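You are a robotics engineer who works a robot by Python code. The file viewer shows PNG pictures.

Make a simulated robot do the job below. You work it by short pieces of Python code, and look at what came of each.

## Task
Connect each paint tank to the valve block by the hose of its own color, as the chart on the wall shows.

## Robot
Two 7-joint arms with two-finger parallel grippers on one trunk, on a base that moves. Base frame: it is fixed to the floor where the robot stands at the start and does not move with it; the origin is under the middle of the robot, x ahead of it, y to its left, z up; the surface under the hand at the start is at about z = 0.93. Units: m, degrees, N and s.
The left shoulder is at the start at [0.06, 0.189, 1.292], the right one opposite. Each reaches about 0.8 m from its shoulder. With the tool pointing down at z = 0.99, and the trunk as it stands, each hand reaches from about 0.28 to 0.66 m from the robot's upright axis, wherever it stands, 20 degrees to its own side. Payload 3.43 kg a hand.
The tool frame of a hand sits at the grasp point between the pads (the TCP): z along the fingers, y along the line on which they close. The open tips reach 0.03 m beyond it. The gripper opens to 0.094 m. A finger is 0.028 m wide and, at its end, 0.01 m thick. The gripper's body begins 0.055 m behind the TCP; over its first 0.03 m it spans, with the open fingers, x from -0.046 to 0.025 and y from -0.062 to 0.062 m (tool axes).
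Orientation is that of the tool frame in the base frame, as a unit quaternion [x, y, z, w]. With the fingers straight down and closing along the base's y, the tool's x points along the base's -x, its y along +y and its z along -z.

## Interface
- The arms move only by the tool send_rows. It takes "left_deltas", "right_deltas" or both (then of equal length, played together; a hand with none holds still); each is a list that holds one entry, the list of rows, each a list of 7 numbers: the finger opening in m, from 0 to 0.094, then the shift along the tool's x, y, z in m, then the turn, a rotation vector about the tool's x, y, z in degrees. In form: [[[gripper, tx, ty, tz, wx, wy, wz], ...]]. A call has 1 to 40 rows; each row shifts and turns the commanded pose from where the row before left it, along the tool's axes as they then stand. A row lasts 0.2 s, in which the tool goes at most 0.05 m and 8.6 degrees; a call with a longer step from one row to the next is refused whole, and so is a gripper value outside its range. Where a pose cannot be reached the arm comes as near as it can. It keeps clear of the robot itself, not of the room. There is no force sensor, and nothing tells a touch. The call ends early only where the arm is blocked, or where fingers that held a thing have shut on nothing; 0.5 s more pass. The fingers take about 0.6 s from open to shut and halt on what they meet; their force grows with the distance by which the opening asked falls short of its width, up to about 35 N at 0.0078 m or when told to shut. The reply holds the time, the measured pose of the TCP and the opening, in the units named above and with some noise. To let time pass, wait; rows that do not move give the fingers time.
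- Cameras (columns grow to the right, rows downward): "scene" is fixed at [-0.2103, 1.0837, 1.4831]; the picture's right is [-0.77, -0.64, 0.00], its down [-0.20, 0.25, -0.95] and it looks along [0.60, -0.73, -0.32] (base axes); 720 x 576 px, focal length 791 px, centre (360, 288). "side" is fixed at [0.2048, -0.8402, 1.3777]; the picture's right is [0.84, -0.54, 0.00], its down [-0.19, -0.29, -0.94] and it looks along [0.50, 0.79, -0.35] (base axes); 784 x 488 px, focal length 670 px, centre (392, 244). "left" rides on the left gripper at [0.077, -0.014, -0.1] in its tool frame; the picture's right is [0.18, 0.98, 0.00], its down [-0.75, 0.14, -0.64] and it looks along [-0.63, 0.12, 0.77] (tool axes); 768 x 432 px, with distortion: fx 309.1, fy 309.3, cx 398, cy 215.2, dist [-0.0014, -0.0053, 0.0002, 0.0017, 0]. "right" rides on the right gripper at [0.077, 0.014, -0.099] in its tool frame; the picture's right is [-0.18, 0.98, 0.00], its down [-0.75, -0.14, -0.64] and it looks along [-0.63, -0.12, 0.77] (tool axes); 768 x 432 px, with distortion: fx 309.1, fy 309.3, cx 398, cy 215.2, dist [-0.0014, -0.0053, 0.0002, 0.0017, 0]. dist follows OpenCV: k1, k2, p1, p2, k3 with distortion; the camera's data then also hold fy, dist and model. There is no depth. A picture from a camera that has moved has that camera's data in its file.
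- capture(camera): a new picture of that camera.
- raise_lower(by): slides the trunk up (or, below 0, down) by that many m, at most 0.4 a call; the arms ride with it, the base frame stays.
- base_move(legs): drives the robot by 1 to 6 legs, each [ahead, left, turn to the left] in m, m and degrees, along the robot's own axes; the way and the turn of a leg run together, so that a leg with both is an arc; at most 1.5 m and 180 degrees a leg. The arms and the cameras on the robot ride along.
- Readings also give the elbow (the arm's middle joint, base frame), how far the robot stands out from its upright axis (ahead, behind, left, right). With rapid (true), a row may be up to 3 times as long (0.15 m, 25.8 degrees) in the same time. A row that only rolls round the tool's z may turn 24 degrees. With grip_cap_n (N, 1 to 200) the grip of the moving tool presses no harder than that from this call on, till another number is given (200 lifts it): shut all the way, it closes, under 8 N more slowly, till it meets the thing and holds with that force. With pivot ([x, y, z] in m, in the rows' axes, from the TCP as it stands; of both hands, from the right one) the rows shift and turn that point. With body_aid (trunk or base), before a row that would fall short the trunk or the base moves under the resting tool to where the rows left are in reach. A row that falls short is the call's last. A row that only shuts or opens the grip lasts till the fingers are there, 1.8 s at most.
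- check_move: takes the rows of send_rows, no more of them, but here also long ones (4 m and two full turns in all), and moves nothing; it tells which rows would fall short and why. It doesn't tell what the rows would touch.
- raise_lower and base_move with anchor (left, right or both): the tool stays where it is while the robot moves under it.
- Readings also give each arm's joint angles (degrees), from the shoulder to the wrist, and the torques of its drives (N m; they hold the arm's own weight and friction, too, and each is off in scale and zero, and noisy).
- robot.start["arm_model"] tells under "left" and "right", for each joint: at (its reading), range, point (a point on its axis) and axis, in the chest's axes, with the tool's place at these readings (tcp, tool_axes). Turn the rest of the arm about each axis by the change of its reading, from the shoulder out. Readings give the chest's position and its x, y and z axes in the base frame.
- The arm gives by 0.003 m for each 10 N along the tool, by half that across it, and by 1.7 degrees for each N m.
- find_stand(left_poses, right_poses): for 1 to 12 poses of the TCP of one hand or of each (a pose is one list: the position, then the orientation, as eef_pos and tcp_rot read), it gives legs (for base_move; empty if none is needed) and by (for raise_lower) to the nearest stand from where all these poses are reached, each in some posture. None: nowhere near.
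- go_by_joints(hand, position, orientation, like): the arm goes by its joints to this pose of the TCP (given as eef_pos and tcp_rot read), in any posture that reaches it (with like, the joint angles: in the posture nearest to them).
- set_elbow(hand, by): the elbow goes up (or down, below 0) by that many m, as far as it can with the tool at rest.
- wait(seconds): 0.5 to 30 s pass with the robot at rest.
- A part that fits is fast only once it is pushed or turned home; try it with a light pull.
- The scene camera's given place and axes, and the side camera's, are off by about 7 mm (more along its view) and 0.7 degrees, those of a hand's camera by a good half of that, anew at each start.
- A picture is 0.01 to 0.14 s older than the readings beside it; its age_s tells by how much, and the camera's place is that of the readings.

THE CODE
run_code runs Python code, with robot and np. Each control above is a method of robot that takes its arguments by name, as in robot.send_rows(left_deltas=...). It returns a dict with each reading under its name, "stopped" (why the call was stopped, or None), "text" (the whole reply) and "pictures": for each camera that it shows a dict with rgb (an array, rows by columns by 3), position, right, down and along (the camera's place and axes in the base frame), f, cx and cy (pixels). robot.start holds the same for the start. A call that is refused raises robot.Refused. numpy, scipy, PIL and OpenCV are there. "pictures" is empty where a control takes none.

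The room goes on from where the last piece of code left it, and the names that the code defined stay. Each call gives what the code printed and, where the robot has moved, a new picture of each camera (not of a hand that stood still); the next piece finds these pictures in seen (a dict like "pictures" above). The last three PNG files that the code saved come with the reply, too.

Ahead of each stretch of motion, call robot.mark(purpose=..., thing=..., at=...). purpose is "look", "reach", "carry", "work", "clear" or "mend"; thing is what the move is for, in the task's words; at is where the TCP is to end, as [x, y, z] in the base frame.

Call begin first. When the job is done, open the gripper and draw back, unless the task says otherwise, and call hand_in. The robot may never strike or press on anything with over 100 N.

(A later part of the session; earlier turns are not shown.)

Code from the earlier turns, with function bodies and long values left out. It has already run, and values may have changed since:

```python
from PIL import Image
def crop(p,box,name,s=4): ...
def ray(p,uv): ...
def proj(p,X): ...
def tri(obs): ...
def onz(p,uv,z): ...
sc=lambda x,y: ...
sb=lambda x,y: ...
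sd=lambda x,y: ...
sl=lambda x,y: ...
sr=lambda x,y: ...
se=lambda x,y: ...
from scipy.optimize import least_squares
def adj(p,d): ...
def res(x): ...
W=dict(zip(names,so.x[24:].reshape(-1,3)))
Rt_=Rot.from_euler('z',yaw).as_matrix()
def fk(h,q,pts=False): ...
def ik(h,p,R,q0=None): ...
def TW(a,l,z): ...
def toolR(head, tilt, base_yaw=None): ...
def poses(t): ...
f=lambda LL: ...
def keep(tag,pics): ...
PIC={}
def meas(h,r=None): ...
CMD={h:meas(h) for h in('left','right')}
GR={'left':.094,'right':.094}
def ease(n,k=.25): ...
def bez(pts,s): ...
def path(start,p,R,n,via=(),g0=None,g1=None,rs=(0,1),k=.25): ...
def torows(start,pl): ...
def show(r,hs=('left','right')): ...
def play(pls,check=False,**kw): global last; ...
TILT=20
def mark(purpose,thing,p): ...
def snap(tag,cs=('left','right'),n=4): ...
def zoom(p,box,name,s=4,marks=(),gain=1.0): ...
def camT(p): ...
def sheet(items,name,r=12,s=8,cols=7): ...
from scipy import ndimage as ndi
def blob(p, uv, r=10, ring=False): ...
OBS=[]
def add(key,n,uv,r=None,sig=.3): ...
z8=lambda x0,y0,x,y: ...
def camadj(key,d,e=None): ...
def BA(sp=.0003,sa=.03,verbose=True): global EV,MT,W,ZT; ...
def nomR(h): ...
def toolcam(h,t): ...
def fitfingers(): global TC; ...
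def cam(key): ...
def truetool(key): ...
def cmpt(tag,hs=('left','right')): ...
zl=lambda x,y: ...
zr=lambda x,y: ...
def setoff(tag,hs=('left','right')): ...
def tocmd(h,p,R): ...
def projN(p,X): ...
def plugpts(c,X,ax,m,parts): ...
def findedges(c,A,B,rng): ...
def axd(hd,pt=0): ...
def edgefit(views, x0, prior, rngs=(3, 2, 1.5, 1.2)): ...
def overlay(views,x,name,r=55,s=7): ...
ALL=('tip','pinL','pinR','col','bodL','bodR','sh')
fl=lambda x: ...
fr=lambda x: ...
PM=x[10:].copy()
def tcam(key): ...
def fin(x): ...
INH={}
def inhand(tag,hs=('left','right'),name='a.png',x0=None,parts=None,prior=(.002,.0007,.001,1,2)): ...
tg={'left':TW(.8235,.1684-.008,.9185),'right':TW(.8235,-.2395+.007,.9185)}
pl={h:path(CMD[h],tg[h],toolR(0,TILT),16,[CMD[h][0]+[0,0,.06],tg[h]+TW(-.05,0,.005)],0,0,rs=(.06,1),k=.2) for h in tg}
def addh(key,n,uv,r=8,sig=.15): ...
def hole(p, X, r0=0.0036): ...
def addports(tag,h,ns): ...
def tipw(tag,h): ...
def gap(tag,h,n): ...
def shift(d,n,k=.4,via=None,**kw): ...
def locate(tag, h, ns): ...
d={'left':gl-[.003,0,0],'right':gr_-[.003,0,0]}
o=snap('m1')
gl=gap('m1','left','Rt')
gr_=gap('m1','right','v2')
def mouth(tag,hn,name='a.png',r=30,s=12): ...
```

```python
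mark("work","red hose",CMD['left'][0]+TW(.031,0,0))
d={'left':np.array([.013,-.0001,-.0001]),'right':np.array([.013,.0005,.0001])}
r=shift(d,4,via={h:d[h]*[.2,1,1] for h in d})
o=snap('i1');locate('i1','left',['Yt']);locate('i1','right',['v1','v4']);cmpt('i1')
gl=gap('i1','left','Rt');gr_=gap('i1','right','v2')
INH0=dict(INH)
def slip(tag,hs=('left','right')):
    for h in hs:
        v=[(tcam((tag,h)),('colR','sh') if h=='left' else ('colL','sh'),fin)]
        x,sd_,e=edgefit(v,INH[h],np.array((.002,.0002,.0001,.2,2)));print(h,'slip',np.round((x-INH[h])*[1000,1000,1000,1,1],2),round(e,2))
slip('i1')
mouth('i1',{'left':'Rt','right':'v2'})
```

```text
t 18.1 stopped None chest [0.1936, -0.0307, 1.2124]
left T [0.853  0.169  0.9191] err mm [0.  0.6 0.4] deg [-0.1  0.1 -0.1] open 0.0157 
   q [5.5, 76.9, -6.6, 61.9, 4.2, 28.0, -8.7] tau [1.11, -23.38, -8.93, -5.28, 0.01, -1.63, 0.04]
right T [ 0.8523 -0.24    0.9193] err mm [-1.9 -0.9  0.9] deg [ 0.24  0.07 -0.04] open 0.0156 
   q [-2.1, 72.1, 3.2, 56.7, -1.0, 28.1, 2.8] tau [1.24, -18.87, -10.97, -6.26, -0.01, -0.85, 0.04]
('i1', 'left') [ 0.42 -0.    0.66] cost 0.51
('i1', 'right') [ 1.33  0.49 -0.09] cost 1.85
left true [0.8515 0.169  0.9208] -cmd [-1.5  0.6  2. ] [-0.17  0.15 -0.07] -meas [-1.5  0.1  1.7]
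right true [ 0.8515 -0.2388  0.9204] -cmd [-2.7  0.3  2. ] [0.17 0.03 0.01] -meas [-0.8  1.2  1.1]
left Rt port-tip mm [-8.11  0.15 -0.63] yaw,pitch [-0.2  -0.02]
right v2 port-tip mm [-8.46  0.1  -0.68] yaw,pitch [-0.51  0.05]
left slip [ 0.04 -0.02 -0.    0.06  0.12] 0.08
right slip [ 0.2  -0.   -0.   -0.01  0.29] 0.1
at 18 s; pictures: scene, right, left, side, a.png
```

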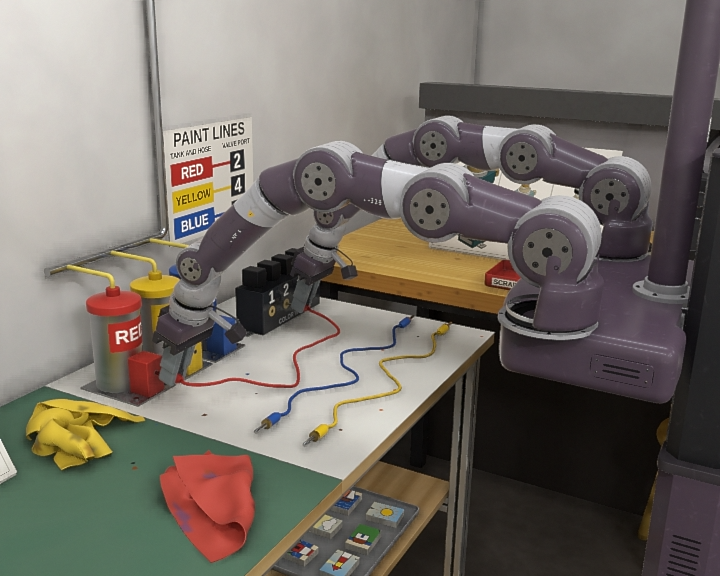

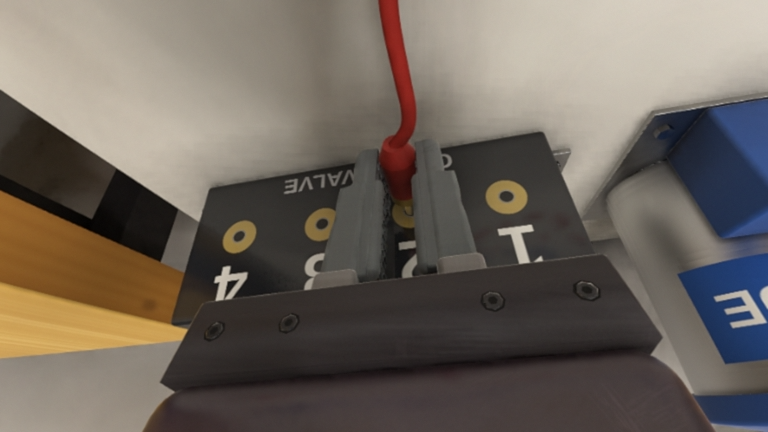

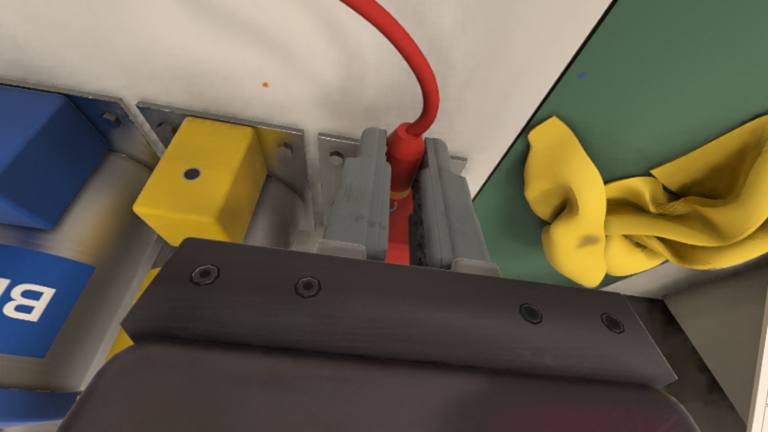

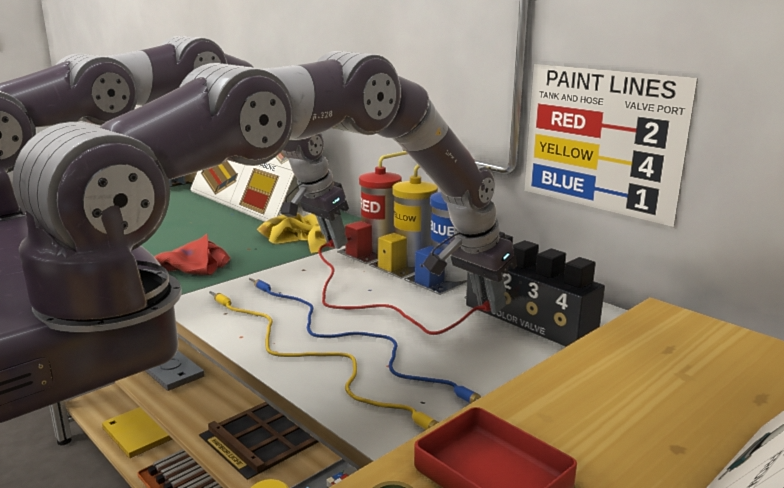

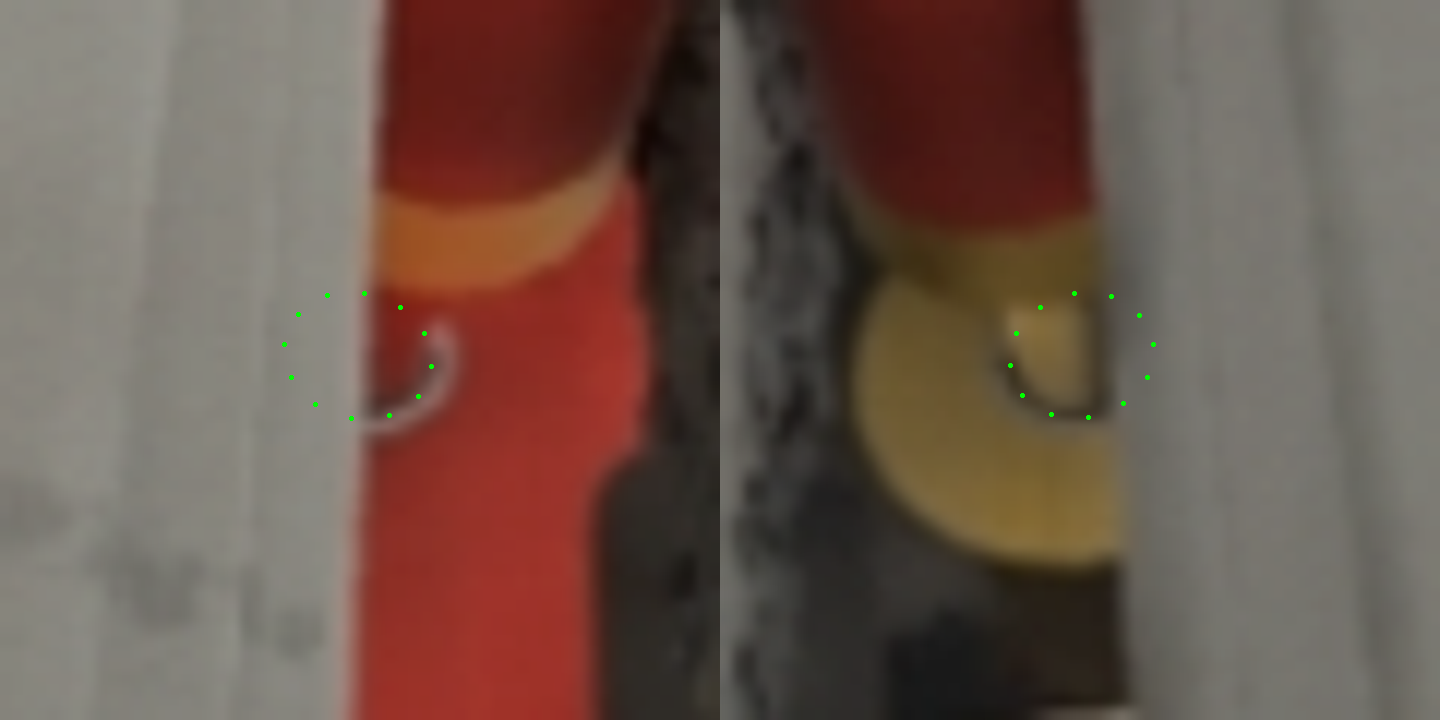

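```python
d={'left':np.array([.0215,0,-.0004]),'right':np.array([.021,0,-.0004])}
r=shift(d,6)
o=snap('j1');locate('j1','left',['Yt']);locate('j1','right',['v1','v4']);cmpt('j1')
gl=gap('j1','left','Rt');gr_=gap('j1','right','v2');slip('j1')
mouth('j1',{'left':'Rt','right':'v2'})
```

```text
t 19.5 stopped None chest [0.1918, -0.0313, 1.2122]
left T [0.8709 0.1682 0.9188] err mm [-3.6 -0.2  0.5] deg [-0.09  0.35  0.  ] open 0.0157 
   q [5.3, 83.7, -9.4, 50.7, 3.2, 35.4, -7.4] tau [-0.32, -25.11, -9.58, -6.8, 0.17, -3.19, -0.05]
right T [ 0.8706 -0.2391  0.9196] err mm [-4.5 -0.   1.6] deg [ 0.16  0.43 -0.07] open 0.0156 
   q [-2.1, 79.3, -1.0, 46.8, -0.9, 35.4, 2.7] tau [0.45, -20.96, -12.76, -8.55, 0.11, -1.99, 0.0]
('j1', 'left') [0.72 0.89 0.11] cost 1.09
('j1', 'right') [ 1.43 -0.49 -0.19] cost 2.23
left true [0.8696 0.1697 0.9218] -cmd [-4.9  1.3  3.5] [-0.09  0.28 -0.04] -meas [-1.3  1.6  3. ]
right true [ 0.87   -0.2389  0.9208] -cmd [-5.2  0.3  2.8] [ 0.22  0.52 -0.06] -meas [-0.6  0.3  1.2]
left Rt port-tip mm [-26.18  -0.62  -1.54] yaw,pitch [-0.17 -0.15]
right v2 port-tip mm [-26.72   0.19  -0.63] yaw,pitch [-0.58 -0.43]
left slip [-0.1  -0.04 -0.    0.04 -0.11] 0.1
right slip [ 0.18 -0.05  0.    0.02  0.26] 0.08
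at 20 s; pictures: scene, right, left, side, a.png
```

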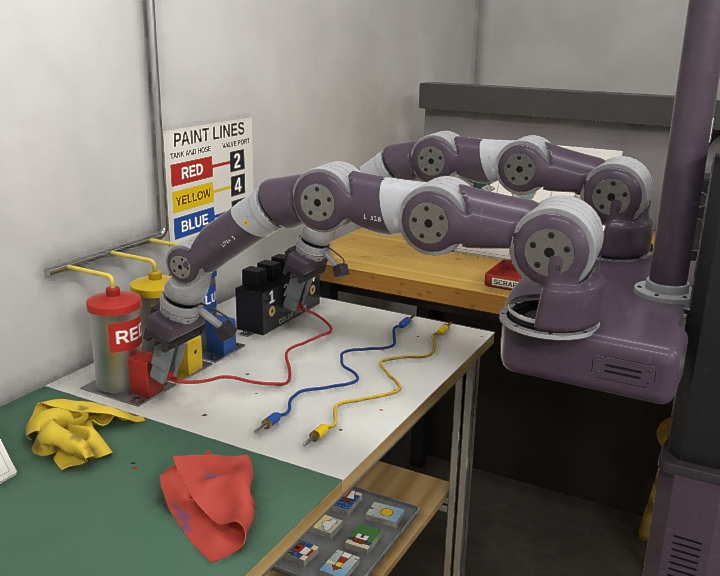

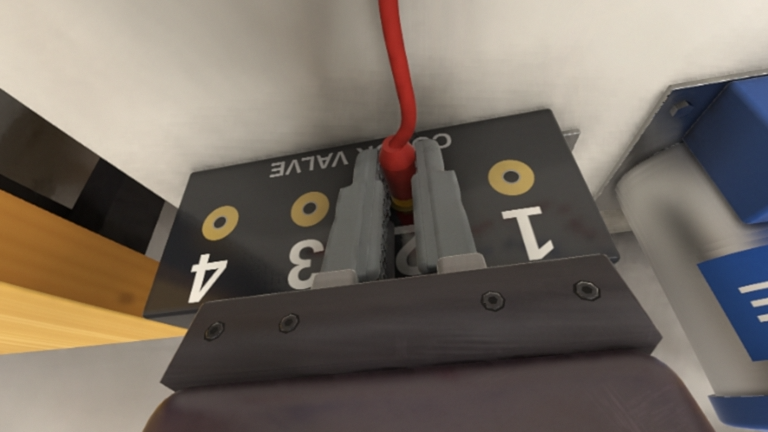

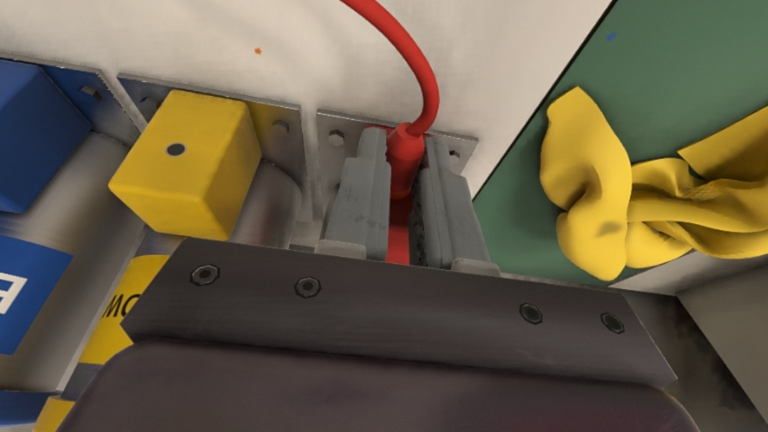

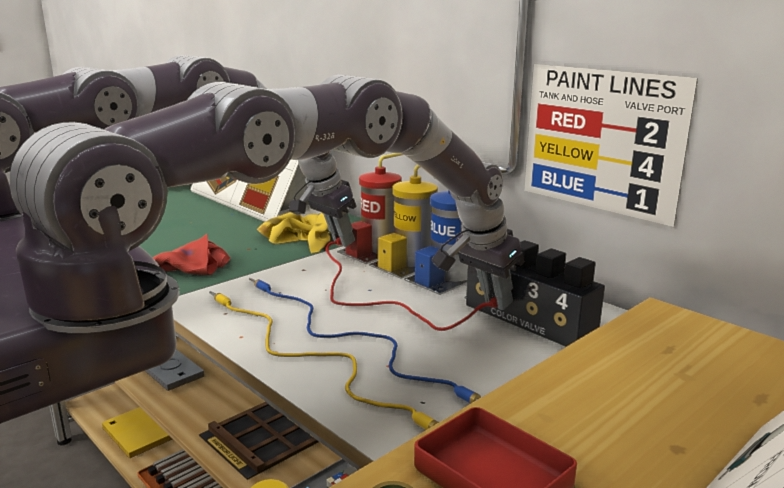

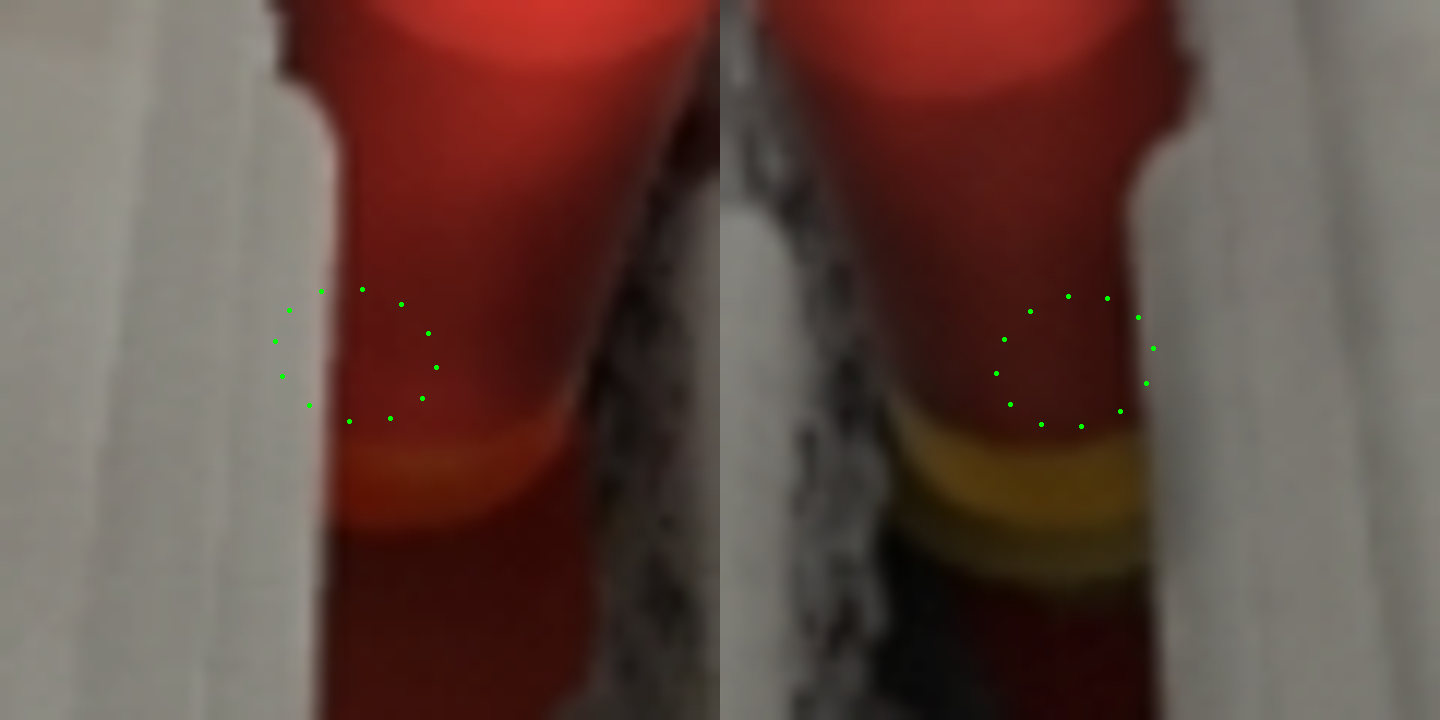

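```python
d={'left':np.array([.005,0,-.0008]),'right':np.array([.005,0,-.0006])}
r=shift(d,3)
o=snap('k1');locate('k1','left',['Yt']);locate('k1','right',['v1','v3','v4']);cmpt('k1')
gl=gap('k1','left','Rt');gr_=gap('k1','right','v2');slip('k1')
mouth('k1',{'left':'Rt','right':'v2'})
```

```text
t 20.4 stopped None chest [0.1885, -0.0324, 1.2126]
left T [0.871  0.1681 0.919 ] err mm [-8.5 -0.3  1.5] deg [-0.08  0.46  0.  ] open 0.0157 
   q [5.2, 85.5, -10.0, 48.0, 3.0, 37.4, -7.1] tau [0.0, -27.11, -11.68, -8.66, 0.18, -5.49, -0.01]
right T [ 0.8711 -0.2392  0.9197] err mm [-9.1 -0.1  2.3] deg [0.28 0.65 0.07] open 0.0156 
   q [-2.0, 81.4, -2.1, 44.1, -0.7, 37.5, 2.4] tau [1.72, -23.34, -14.99, -10.82, -0.09, -3.37, 0.03]
('k1', 'left') [0.13 0.1  0.08] cost 0.03
('k1', 'right') [ 0.36  0.4  -0.14] cost 2.05
left true [0.8711 0.1688 0.921 ] -cmd [-8.4  0.4  3.5] [-0.06  0.42 -0.03] -meas [0.1 0.6 2. ]
right true [ 0.8707 -0.2388  0.9208] -cmd [-9.5  0.3  3.4] [ 0.17  0.61 -0.04] -meas [-0.4  0.5  1.1]
left Rt port-tip mm [-27.56   0.33  -0.63] yaw,pitch [-0.16 -0.29]
right v2 port-tip mm [-27.39   0.11  -0.53] yaw,pitch [-0.56 -0.53]
left slip [-0.03 -0.05 -0.    0.04  0.01] 0.1
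right slip [ 0.03 -0.07  0.    0.03  0.12] 0.09
at 20 s; pictures: scene, side, a.png
```

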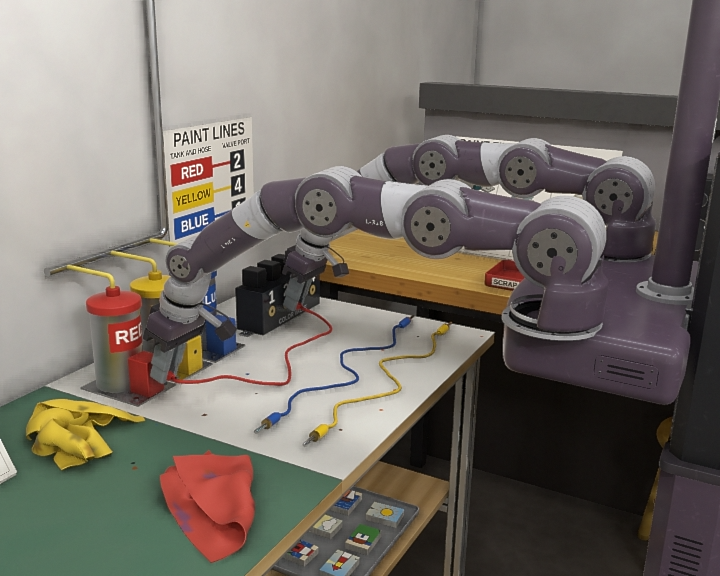

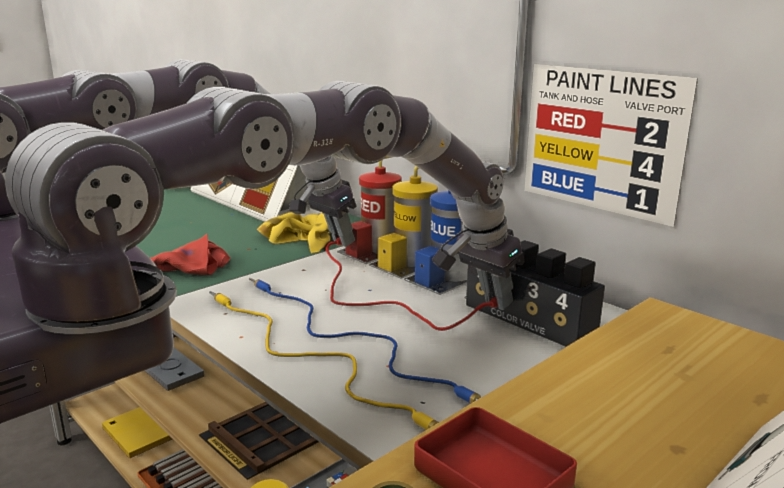

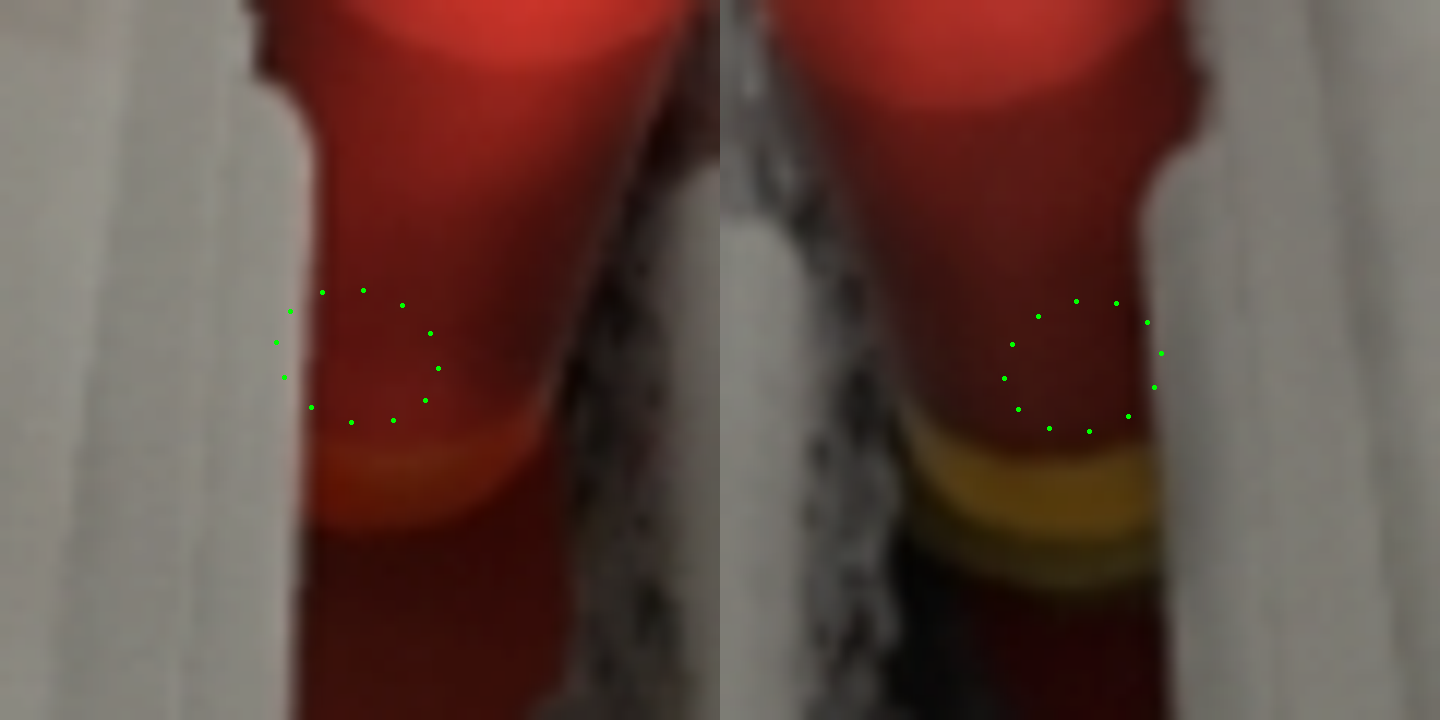

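```python
d={'left':np.array([-.0112,0,.0018]),'right':np.array([-.0108,0,.0016])}
r=shift(d,4)
o=snap('l1');locate('l1','left',['Yt']);locate('l1','right',['v1','v3','v4']);cmpt('l1')
gl=gap('l1','left','Rt');gr_=gap('l1','right','v2');slip('l1')
for t in('i1','j1','k1','l1'):
    print(t,hole(cam((t,'left')),W['Yt'])[0],hole(cam((t,'right')),W['v1'])[0],hole(cam((t,'right')),W['v4'])[0])
```

```text
t 21.4 stopped None chest [0.1967, -0.0311, 1.2127]
left T [0.8707 0.1682 0.9185] err mm [ 2.4 -0.2 -0.8] deg [-0.02 -0.13  0.03] open 0.0157 
   q [5.3, 81.1, -8.3, 54.5, 3.6, 32.4, -7.9] tau [1.35, -21.79, -7.59, -3.85, -0.02, -0.15, -0.06]
right T [ 0.8708 -0.2393  0.9191] err mm [ 1.4 -0.2  0.1] deg [ 0.32 -0.05  0.09] open 0.0156 
   q [-2.0, 76.7, 0.5, 50.0, -0.7, 32.5, 2.4] tau [1.73, -18.11, -9.3, -4.75, -0.09, -0.06, 0.06]
('l1', 'left') [0.36 0.15 0.35] cost 0.23
('l1', 'right') [ 1.61 -0.71 -0.53] cost 4.41
left true [0.8707 0.169  0.9206] -cmd [2.4 0.6 1.2] [-0.1  -0.24 -0.17] -meas [-0.   0.8  2.1]
right true [ 0.8704 -0.2388  0.9202] -cmd [1.  0.3 1.2] [ 0.24 -0.13 -0.01] -meas [-0.5  0.4  1.1]
left Rt port-tip mm [-27.43   0.24  -0.81] yaw,pitch [-0.3   0.37]
right v2 port-tip mm [-27.36   0.12  -0.68] yaw,pitch [-0.53  0.21]
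left slip [-0.   -0.09 -0.    0.06  0.07] 0.1
right slip [ 0.11 -0.05  0.    0.05  0.16] 0.09
i1 [191.9813 174.0756] [506.5935 196.4203] [239.1681 236.2807]
j1 [176.0311 149.6631] [511.2665 176.7219] [219.9614 222.4046]
k1 [176.0184 149.405 ] [511.4062 176.1263] [219.2091 221.7865]
l1 [175.9614 149.9366] [511.5393 176.4183] [219.0496 222.2826]
at 21 s; pictures: scene, side
```

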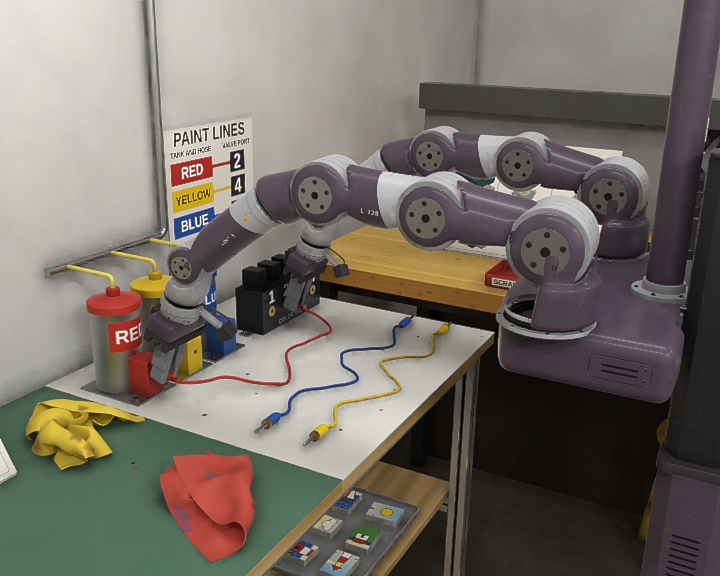

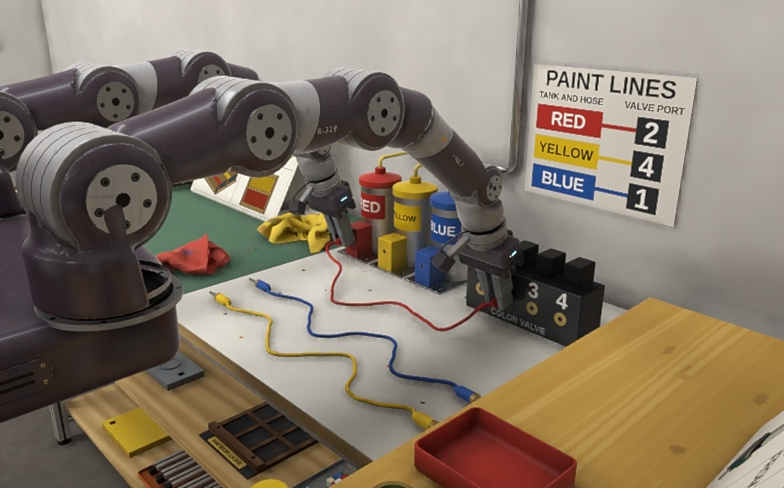

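```python
d={'left':np.array([-.0013,0,.0001]),'right':np.array([-.0013,0,.0001])}
r=shift(d,1)
o=snap('l1b');locate('l1b','left',['Yt']);locate('l1b','right',['v1','v3','v4']);cmpt('l1b')
gl=gap('l1b','left','Rt');gr_=gap('l1b','right','v2');slip('l1b')
for t in('k1','l1','l1b'):
    print(t,hole(cam((t,'left')),W['Yt'])[0],hole(cam((t,'right')),W['v1'])[0],hole(cam((t,'right')),W['v4'])[0])
```

```text
t 21.7 stopped None chest [0.1976, -0.0299, 1.2128]
left T [0.8706 0.1681 0.9184] err mm [ 3.6 -0.3 -1. ] deg [-0.03 -0.36 -0.09] open 0.0157 
   q [5.3, 80.7, -8.0, 55.2, 3.6, 31.7, -7.9] tau [0.67, -21.11, -6.63, -2.76, -0.13, 0.93, 0.02]
right T [ 0.8708 -0.2394  0.9191] err mm [ 2.7 -0.3  0. ] deg [ 0.32 -0.05  0.09] open 0.0156 
   q [-2.0, 76.3, 0.7, 50.4, -0.7, 32.2, 2.3] tau [1.61, -18.31, -9.02, -4.24, -0.08, 0.06, 0.05]
('l1b', 'left') [0.46 0.54 0.11] cost 0.43
('l1b', 'right') [ 1.62 -0.78 -0.51] cost 4.64
left true [0.8705 0.1689 0.9204] -cmd [3.5 0.5 1. ] [-0.1  -0.48 -0.09] -meas [-0.1  0.8  2. ]
right true [ 0.8703 -0.2389  0.9202] -cmd [2.2 0.3 1.1] [ 0.25 -0.16 -0.  ] -meas [-0.5  0.5  1.1]
left Rt port-tip mm [-27.37   0.25  -0.84] yaw,pitch [-0.22  0.61]
right v2 port-tip mm [-27.34   0.12  -0.69] yaw,pitch [-0.52  0.25]
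left slip [-0.01 -0.08 -0.    0.03  0.08] 0.1
right slip [ 0.16 -0.03 -0.    0.01  0.24] 0.09
k1 [176.0184 149.405 ] [511.4062 176.1263] [219.2091 221.7865]
l1 [175.9614 149.9366] [511.5393 176.4183] [219.0496 222.2826]
l1b [175.9197 149.986 ] [511.5607 176.4558] [219.0043 222.3149]
at 22 s; pictures: scene, side
```

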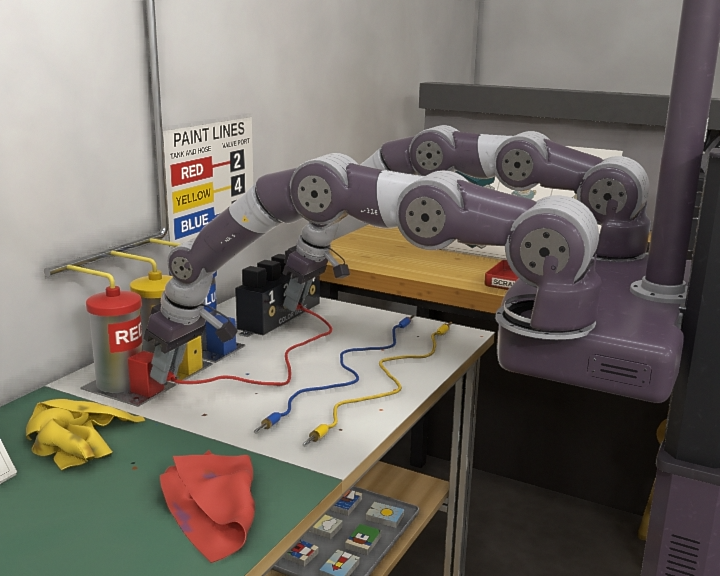

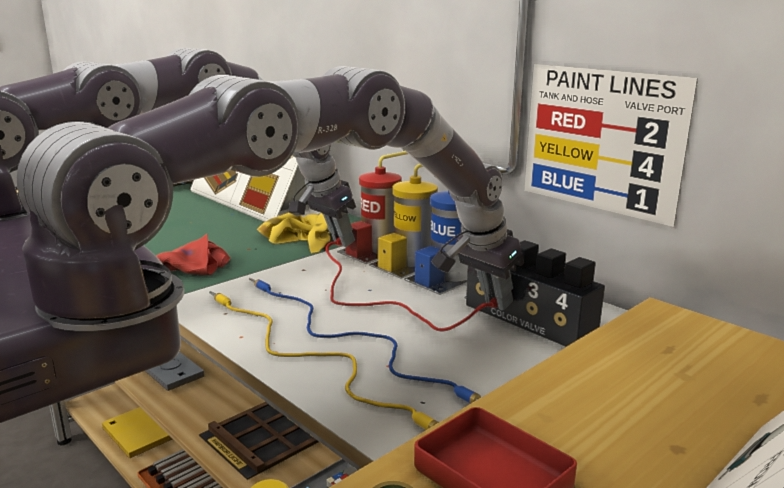

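```python
def tablefit(keys,x0,parts=ALL,name=None,prior=(.004,.004,.0003,4)):
    fn=lambda x:(TW(*x[0:3]),axd(x[3],0.1),PM)
    v=[(cam(k),parts,fn) for k in keys]
    x,sd_,e=edgefit(v,np.array(x0,float),np.array(prior),rngs=(4,3,2,1.5,1.2));print(keys,x,round(e,2))
    return x,v
def sheetv(L,name):
    ims=[]
    for x,v in L:
        for c,parts,fn in v:
            uv=projN(c,plugpts(c,*fn(x),parts)[0]);m=np.round(uv.mean(0)).astype(int);ims.append(zoom(c,(m[0]-60,m[1]-60,m[0]+60,m[1]+60),None,5,uv))
    M=Image.new('RGB',(600*min(2,len(ims)),600*((len(ims)+1)//2)))
    for i,im in enumerate(ims):M.paste(im,((i%2)*600,(i//2)*600))
    M.save(name)
ZP=ZT+.0088
def guess(key,tip,col):
    a=Rt_.T@onz(cam(key),tip,ZP);b=Rt_.T@onz(cam(key),col,ZP);d=(a-b)/np.linalg.norm(a-b);c=a-d*PM[0]
    return [c[0],c[1],ZP,np.degrees(np.arctan2(d[1],d[0]))]
Bl=tablefit([('h1','left')],guess(('h1','left'),(454,165),(493,93)),parts=('col','bodL','bodR','sh'))
Br=tablefit([('g1','right')],guess(('g1','right'),(282,236),(216,172)))
Yl=tablefit([('h1','left')],guess(('h1','left'),(565.5,180),(635,115)))
Yr=tablefit([('h1','right')],guess(('h1','right'),(221,200),(160,149)))
sheetv([Bl,Br,Yl,Yr],'a.png')
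def grasp_pose(x,back=.0275): return TW(x[0],x[1],ZP+.0252)-axd(x[3])*back,toolR(x[3],TILT)
def hover(x,dz=.052):
    p,R=grasp_pose(x);return p-R[:,2]*dz-[0,0,.0013],R
def tohover(xs,n=17,g=.036):
    pl={}
    for h in xs:
        p,R=hover(xs[h]);p0,R0=CMD[h]
        pl[h]=[(p0,R0,g)]+path(CMD[h],p,R,n,[p0-R0[:,2]*.08,p-R[:,2]*.04],g,.04,rs=(.12,1),k=.2)
    return pl
pl=tohover({'left':Bl[0],'right':Br[0]});print(play(pl,check=True))
```

```text
[('h1', 'left')] [ 0.6676  0.1723  0.8591 89.8941] 0.18
[('g1', 'right')] [  0.6674  -0.3677   0.8596 -90.5663] 0.08
[('h1', 'left')] [ 0.5805  0.1672  0.8601 90.8788] 0.15
[('h1', 'right')] [  0.58    -0.3733   0.8592 -90.6147] 0.1
every row is in reach
at 22 s; pictures: scene, side, a.png
```

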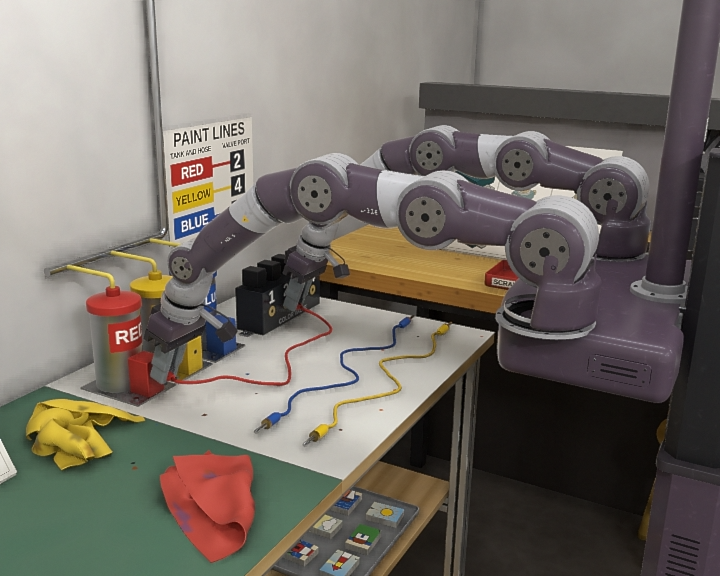

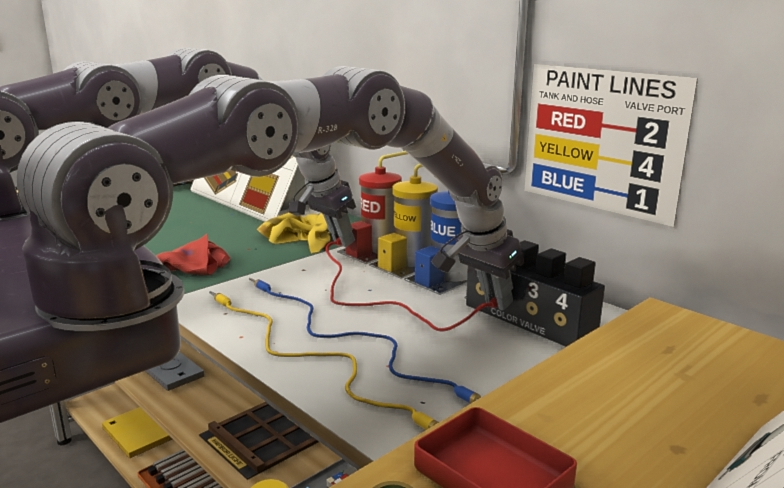

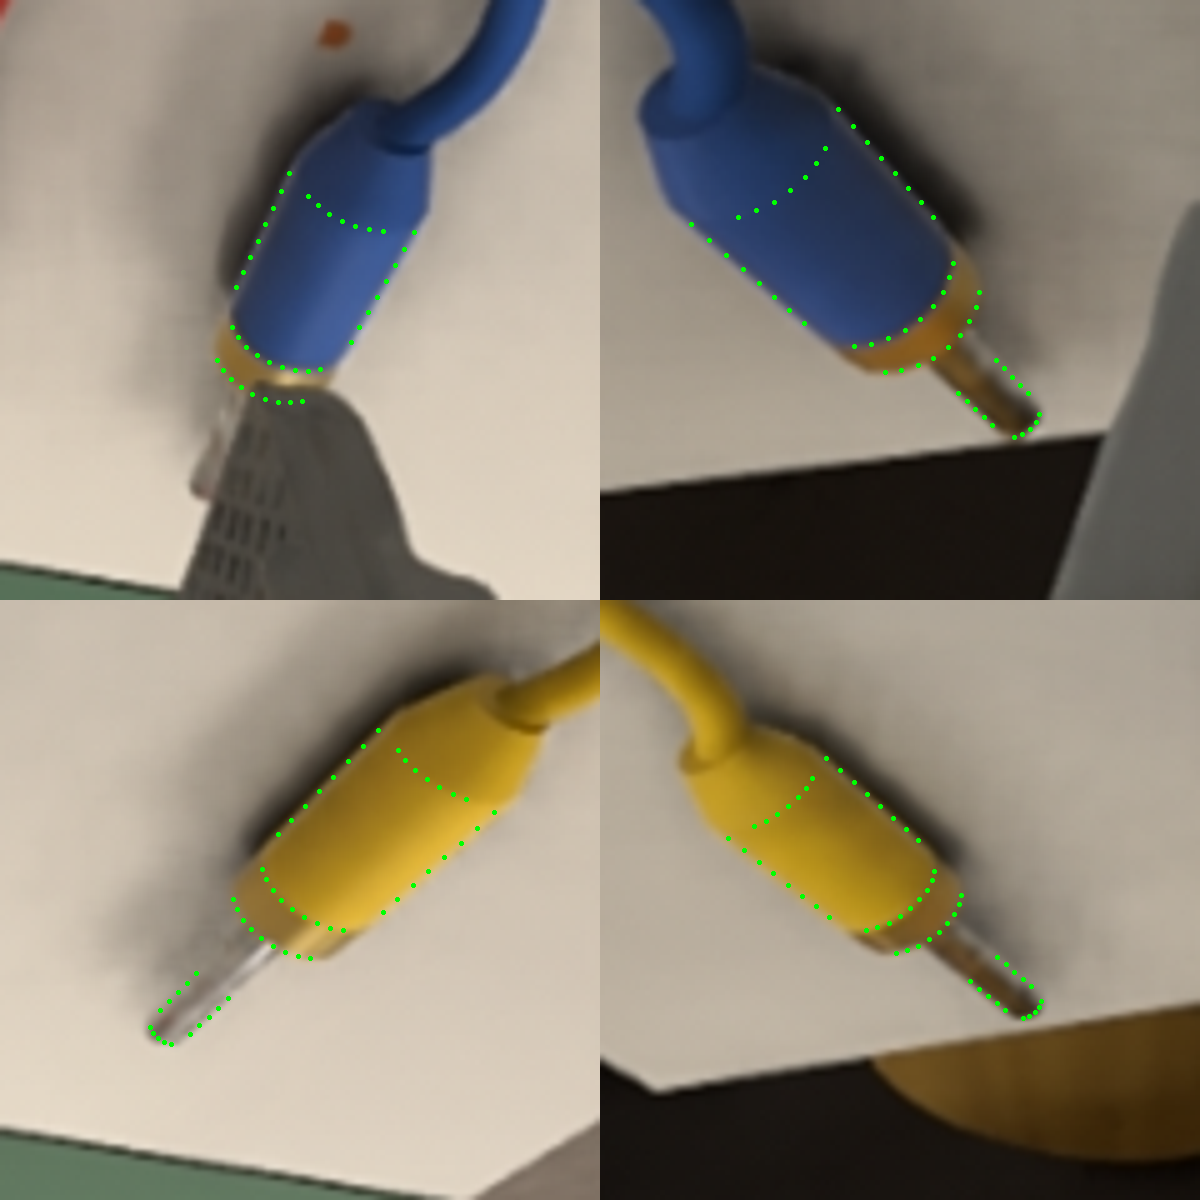

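```python
mark("clear","red hose",CMD['left'][0])
r=play({h:pl[h][:1] for h in pl})
mark("reach","blue hose",grasp_pose(Bl[0])[0])
r=play({h:pl[h][1:] for h in pl})
o=snap('h2');cmpt('h2')
Bl2=tablefit([('h2','left')],np.r_[Bl[0][:2],ZP,Bl[0][3]]);Br2=tablefit([('h2','right')],np.r_[Br[0][:2],ZP,Br[0][3]])
sheetv([Bl2,Br2],'a.png')
o=snap('h2',('scene','side'),2)
zoom(o['scene'],(100,250,360,430),'b.png',5);zoom(o['side'],(310,200,610,370),'c.png',5)
```

```text
t 23.2 stopped None chest [0.1971, -0.0304, 1.2128]
left T [0.8663 0.1688 0.9197] err mm [-0.7  0.4  0.3] deg [-0.32  0.12 -0.14] open 0.0354 
   q [5.4, 80.5, -8.0, 55.4, 3.9, 32.1, -8.2] tau [-0.64, -23.54, -8.09, -4.64, 0.08, -0.81, 0.04]
right T [ 0.8677 -0.2382  0.9202] err mm [-0.4  0.9  1.1] deg [ 0.32 -0.05  0.09] open 0.0357 
   q [-2.0, 76.0, 1.0, 50.9, -0.7, 31.9, 2.3] tau [0.79, -19.36, -9.9, -5.09, 0.02, -0.36, 0.08]
t 27.0 stopped None chest [0.1956, -0.031, 1.213]
left T [0.6675 0.1289 0.9318] err mm [-0.1  1.8  0.2] deg [-0.09  0.25  0.08] open 0.0389 
   q [-8.2, 47.1, 18.9, 87.8, -36.2, 34.7, 129.9] tau [-0.44, -18.19, -6.68, -2.65, -0.12, 0.05, -0.06]
right T [ 0.6665 -0.3229  0.931 ] err mm [-1.3 -0.4 -0.6] deg [0.32 0.15 0.13] open 0.0387 
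   q [-0.8, 44.2, 24.0, 85.3, -38.6, 32.8, 124.9] tau [0.75, -14.53, -8.13, -3.2, -0.18, 0.23, 0.04]
left true [0.6671 0.1257 0.9331] -cmd [-0.5 -1.4  1.5] [-0.06  0.16 -0.02] -meas [-0.4 -3.2  1.3]
right true [ 0.6676 -0.3223  0.9331] -cmd [-0.2  0.1  1.5] [ 0.2  -0.02  0.19] -meas [1.  0.5 2.1]
[('h2', 'left')] [ 0.6673  0.1706  0.8588 90.1982] 0.1
[('h2', 'right')] [  0.6674  -0.3699   0.8586 -90.1047] 0.19
at 27 s; pictures: scene, right, left, side, a.png, b.png, c.png
```

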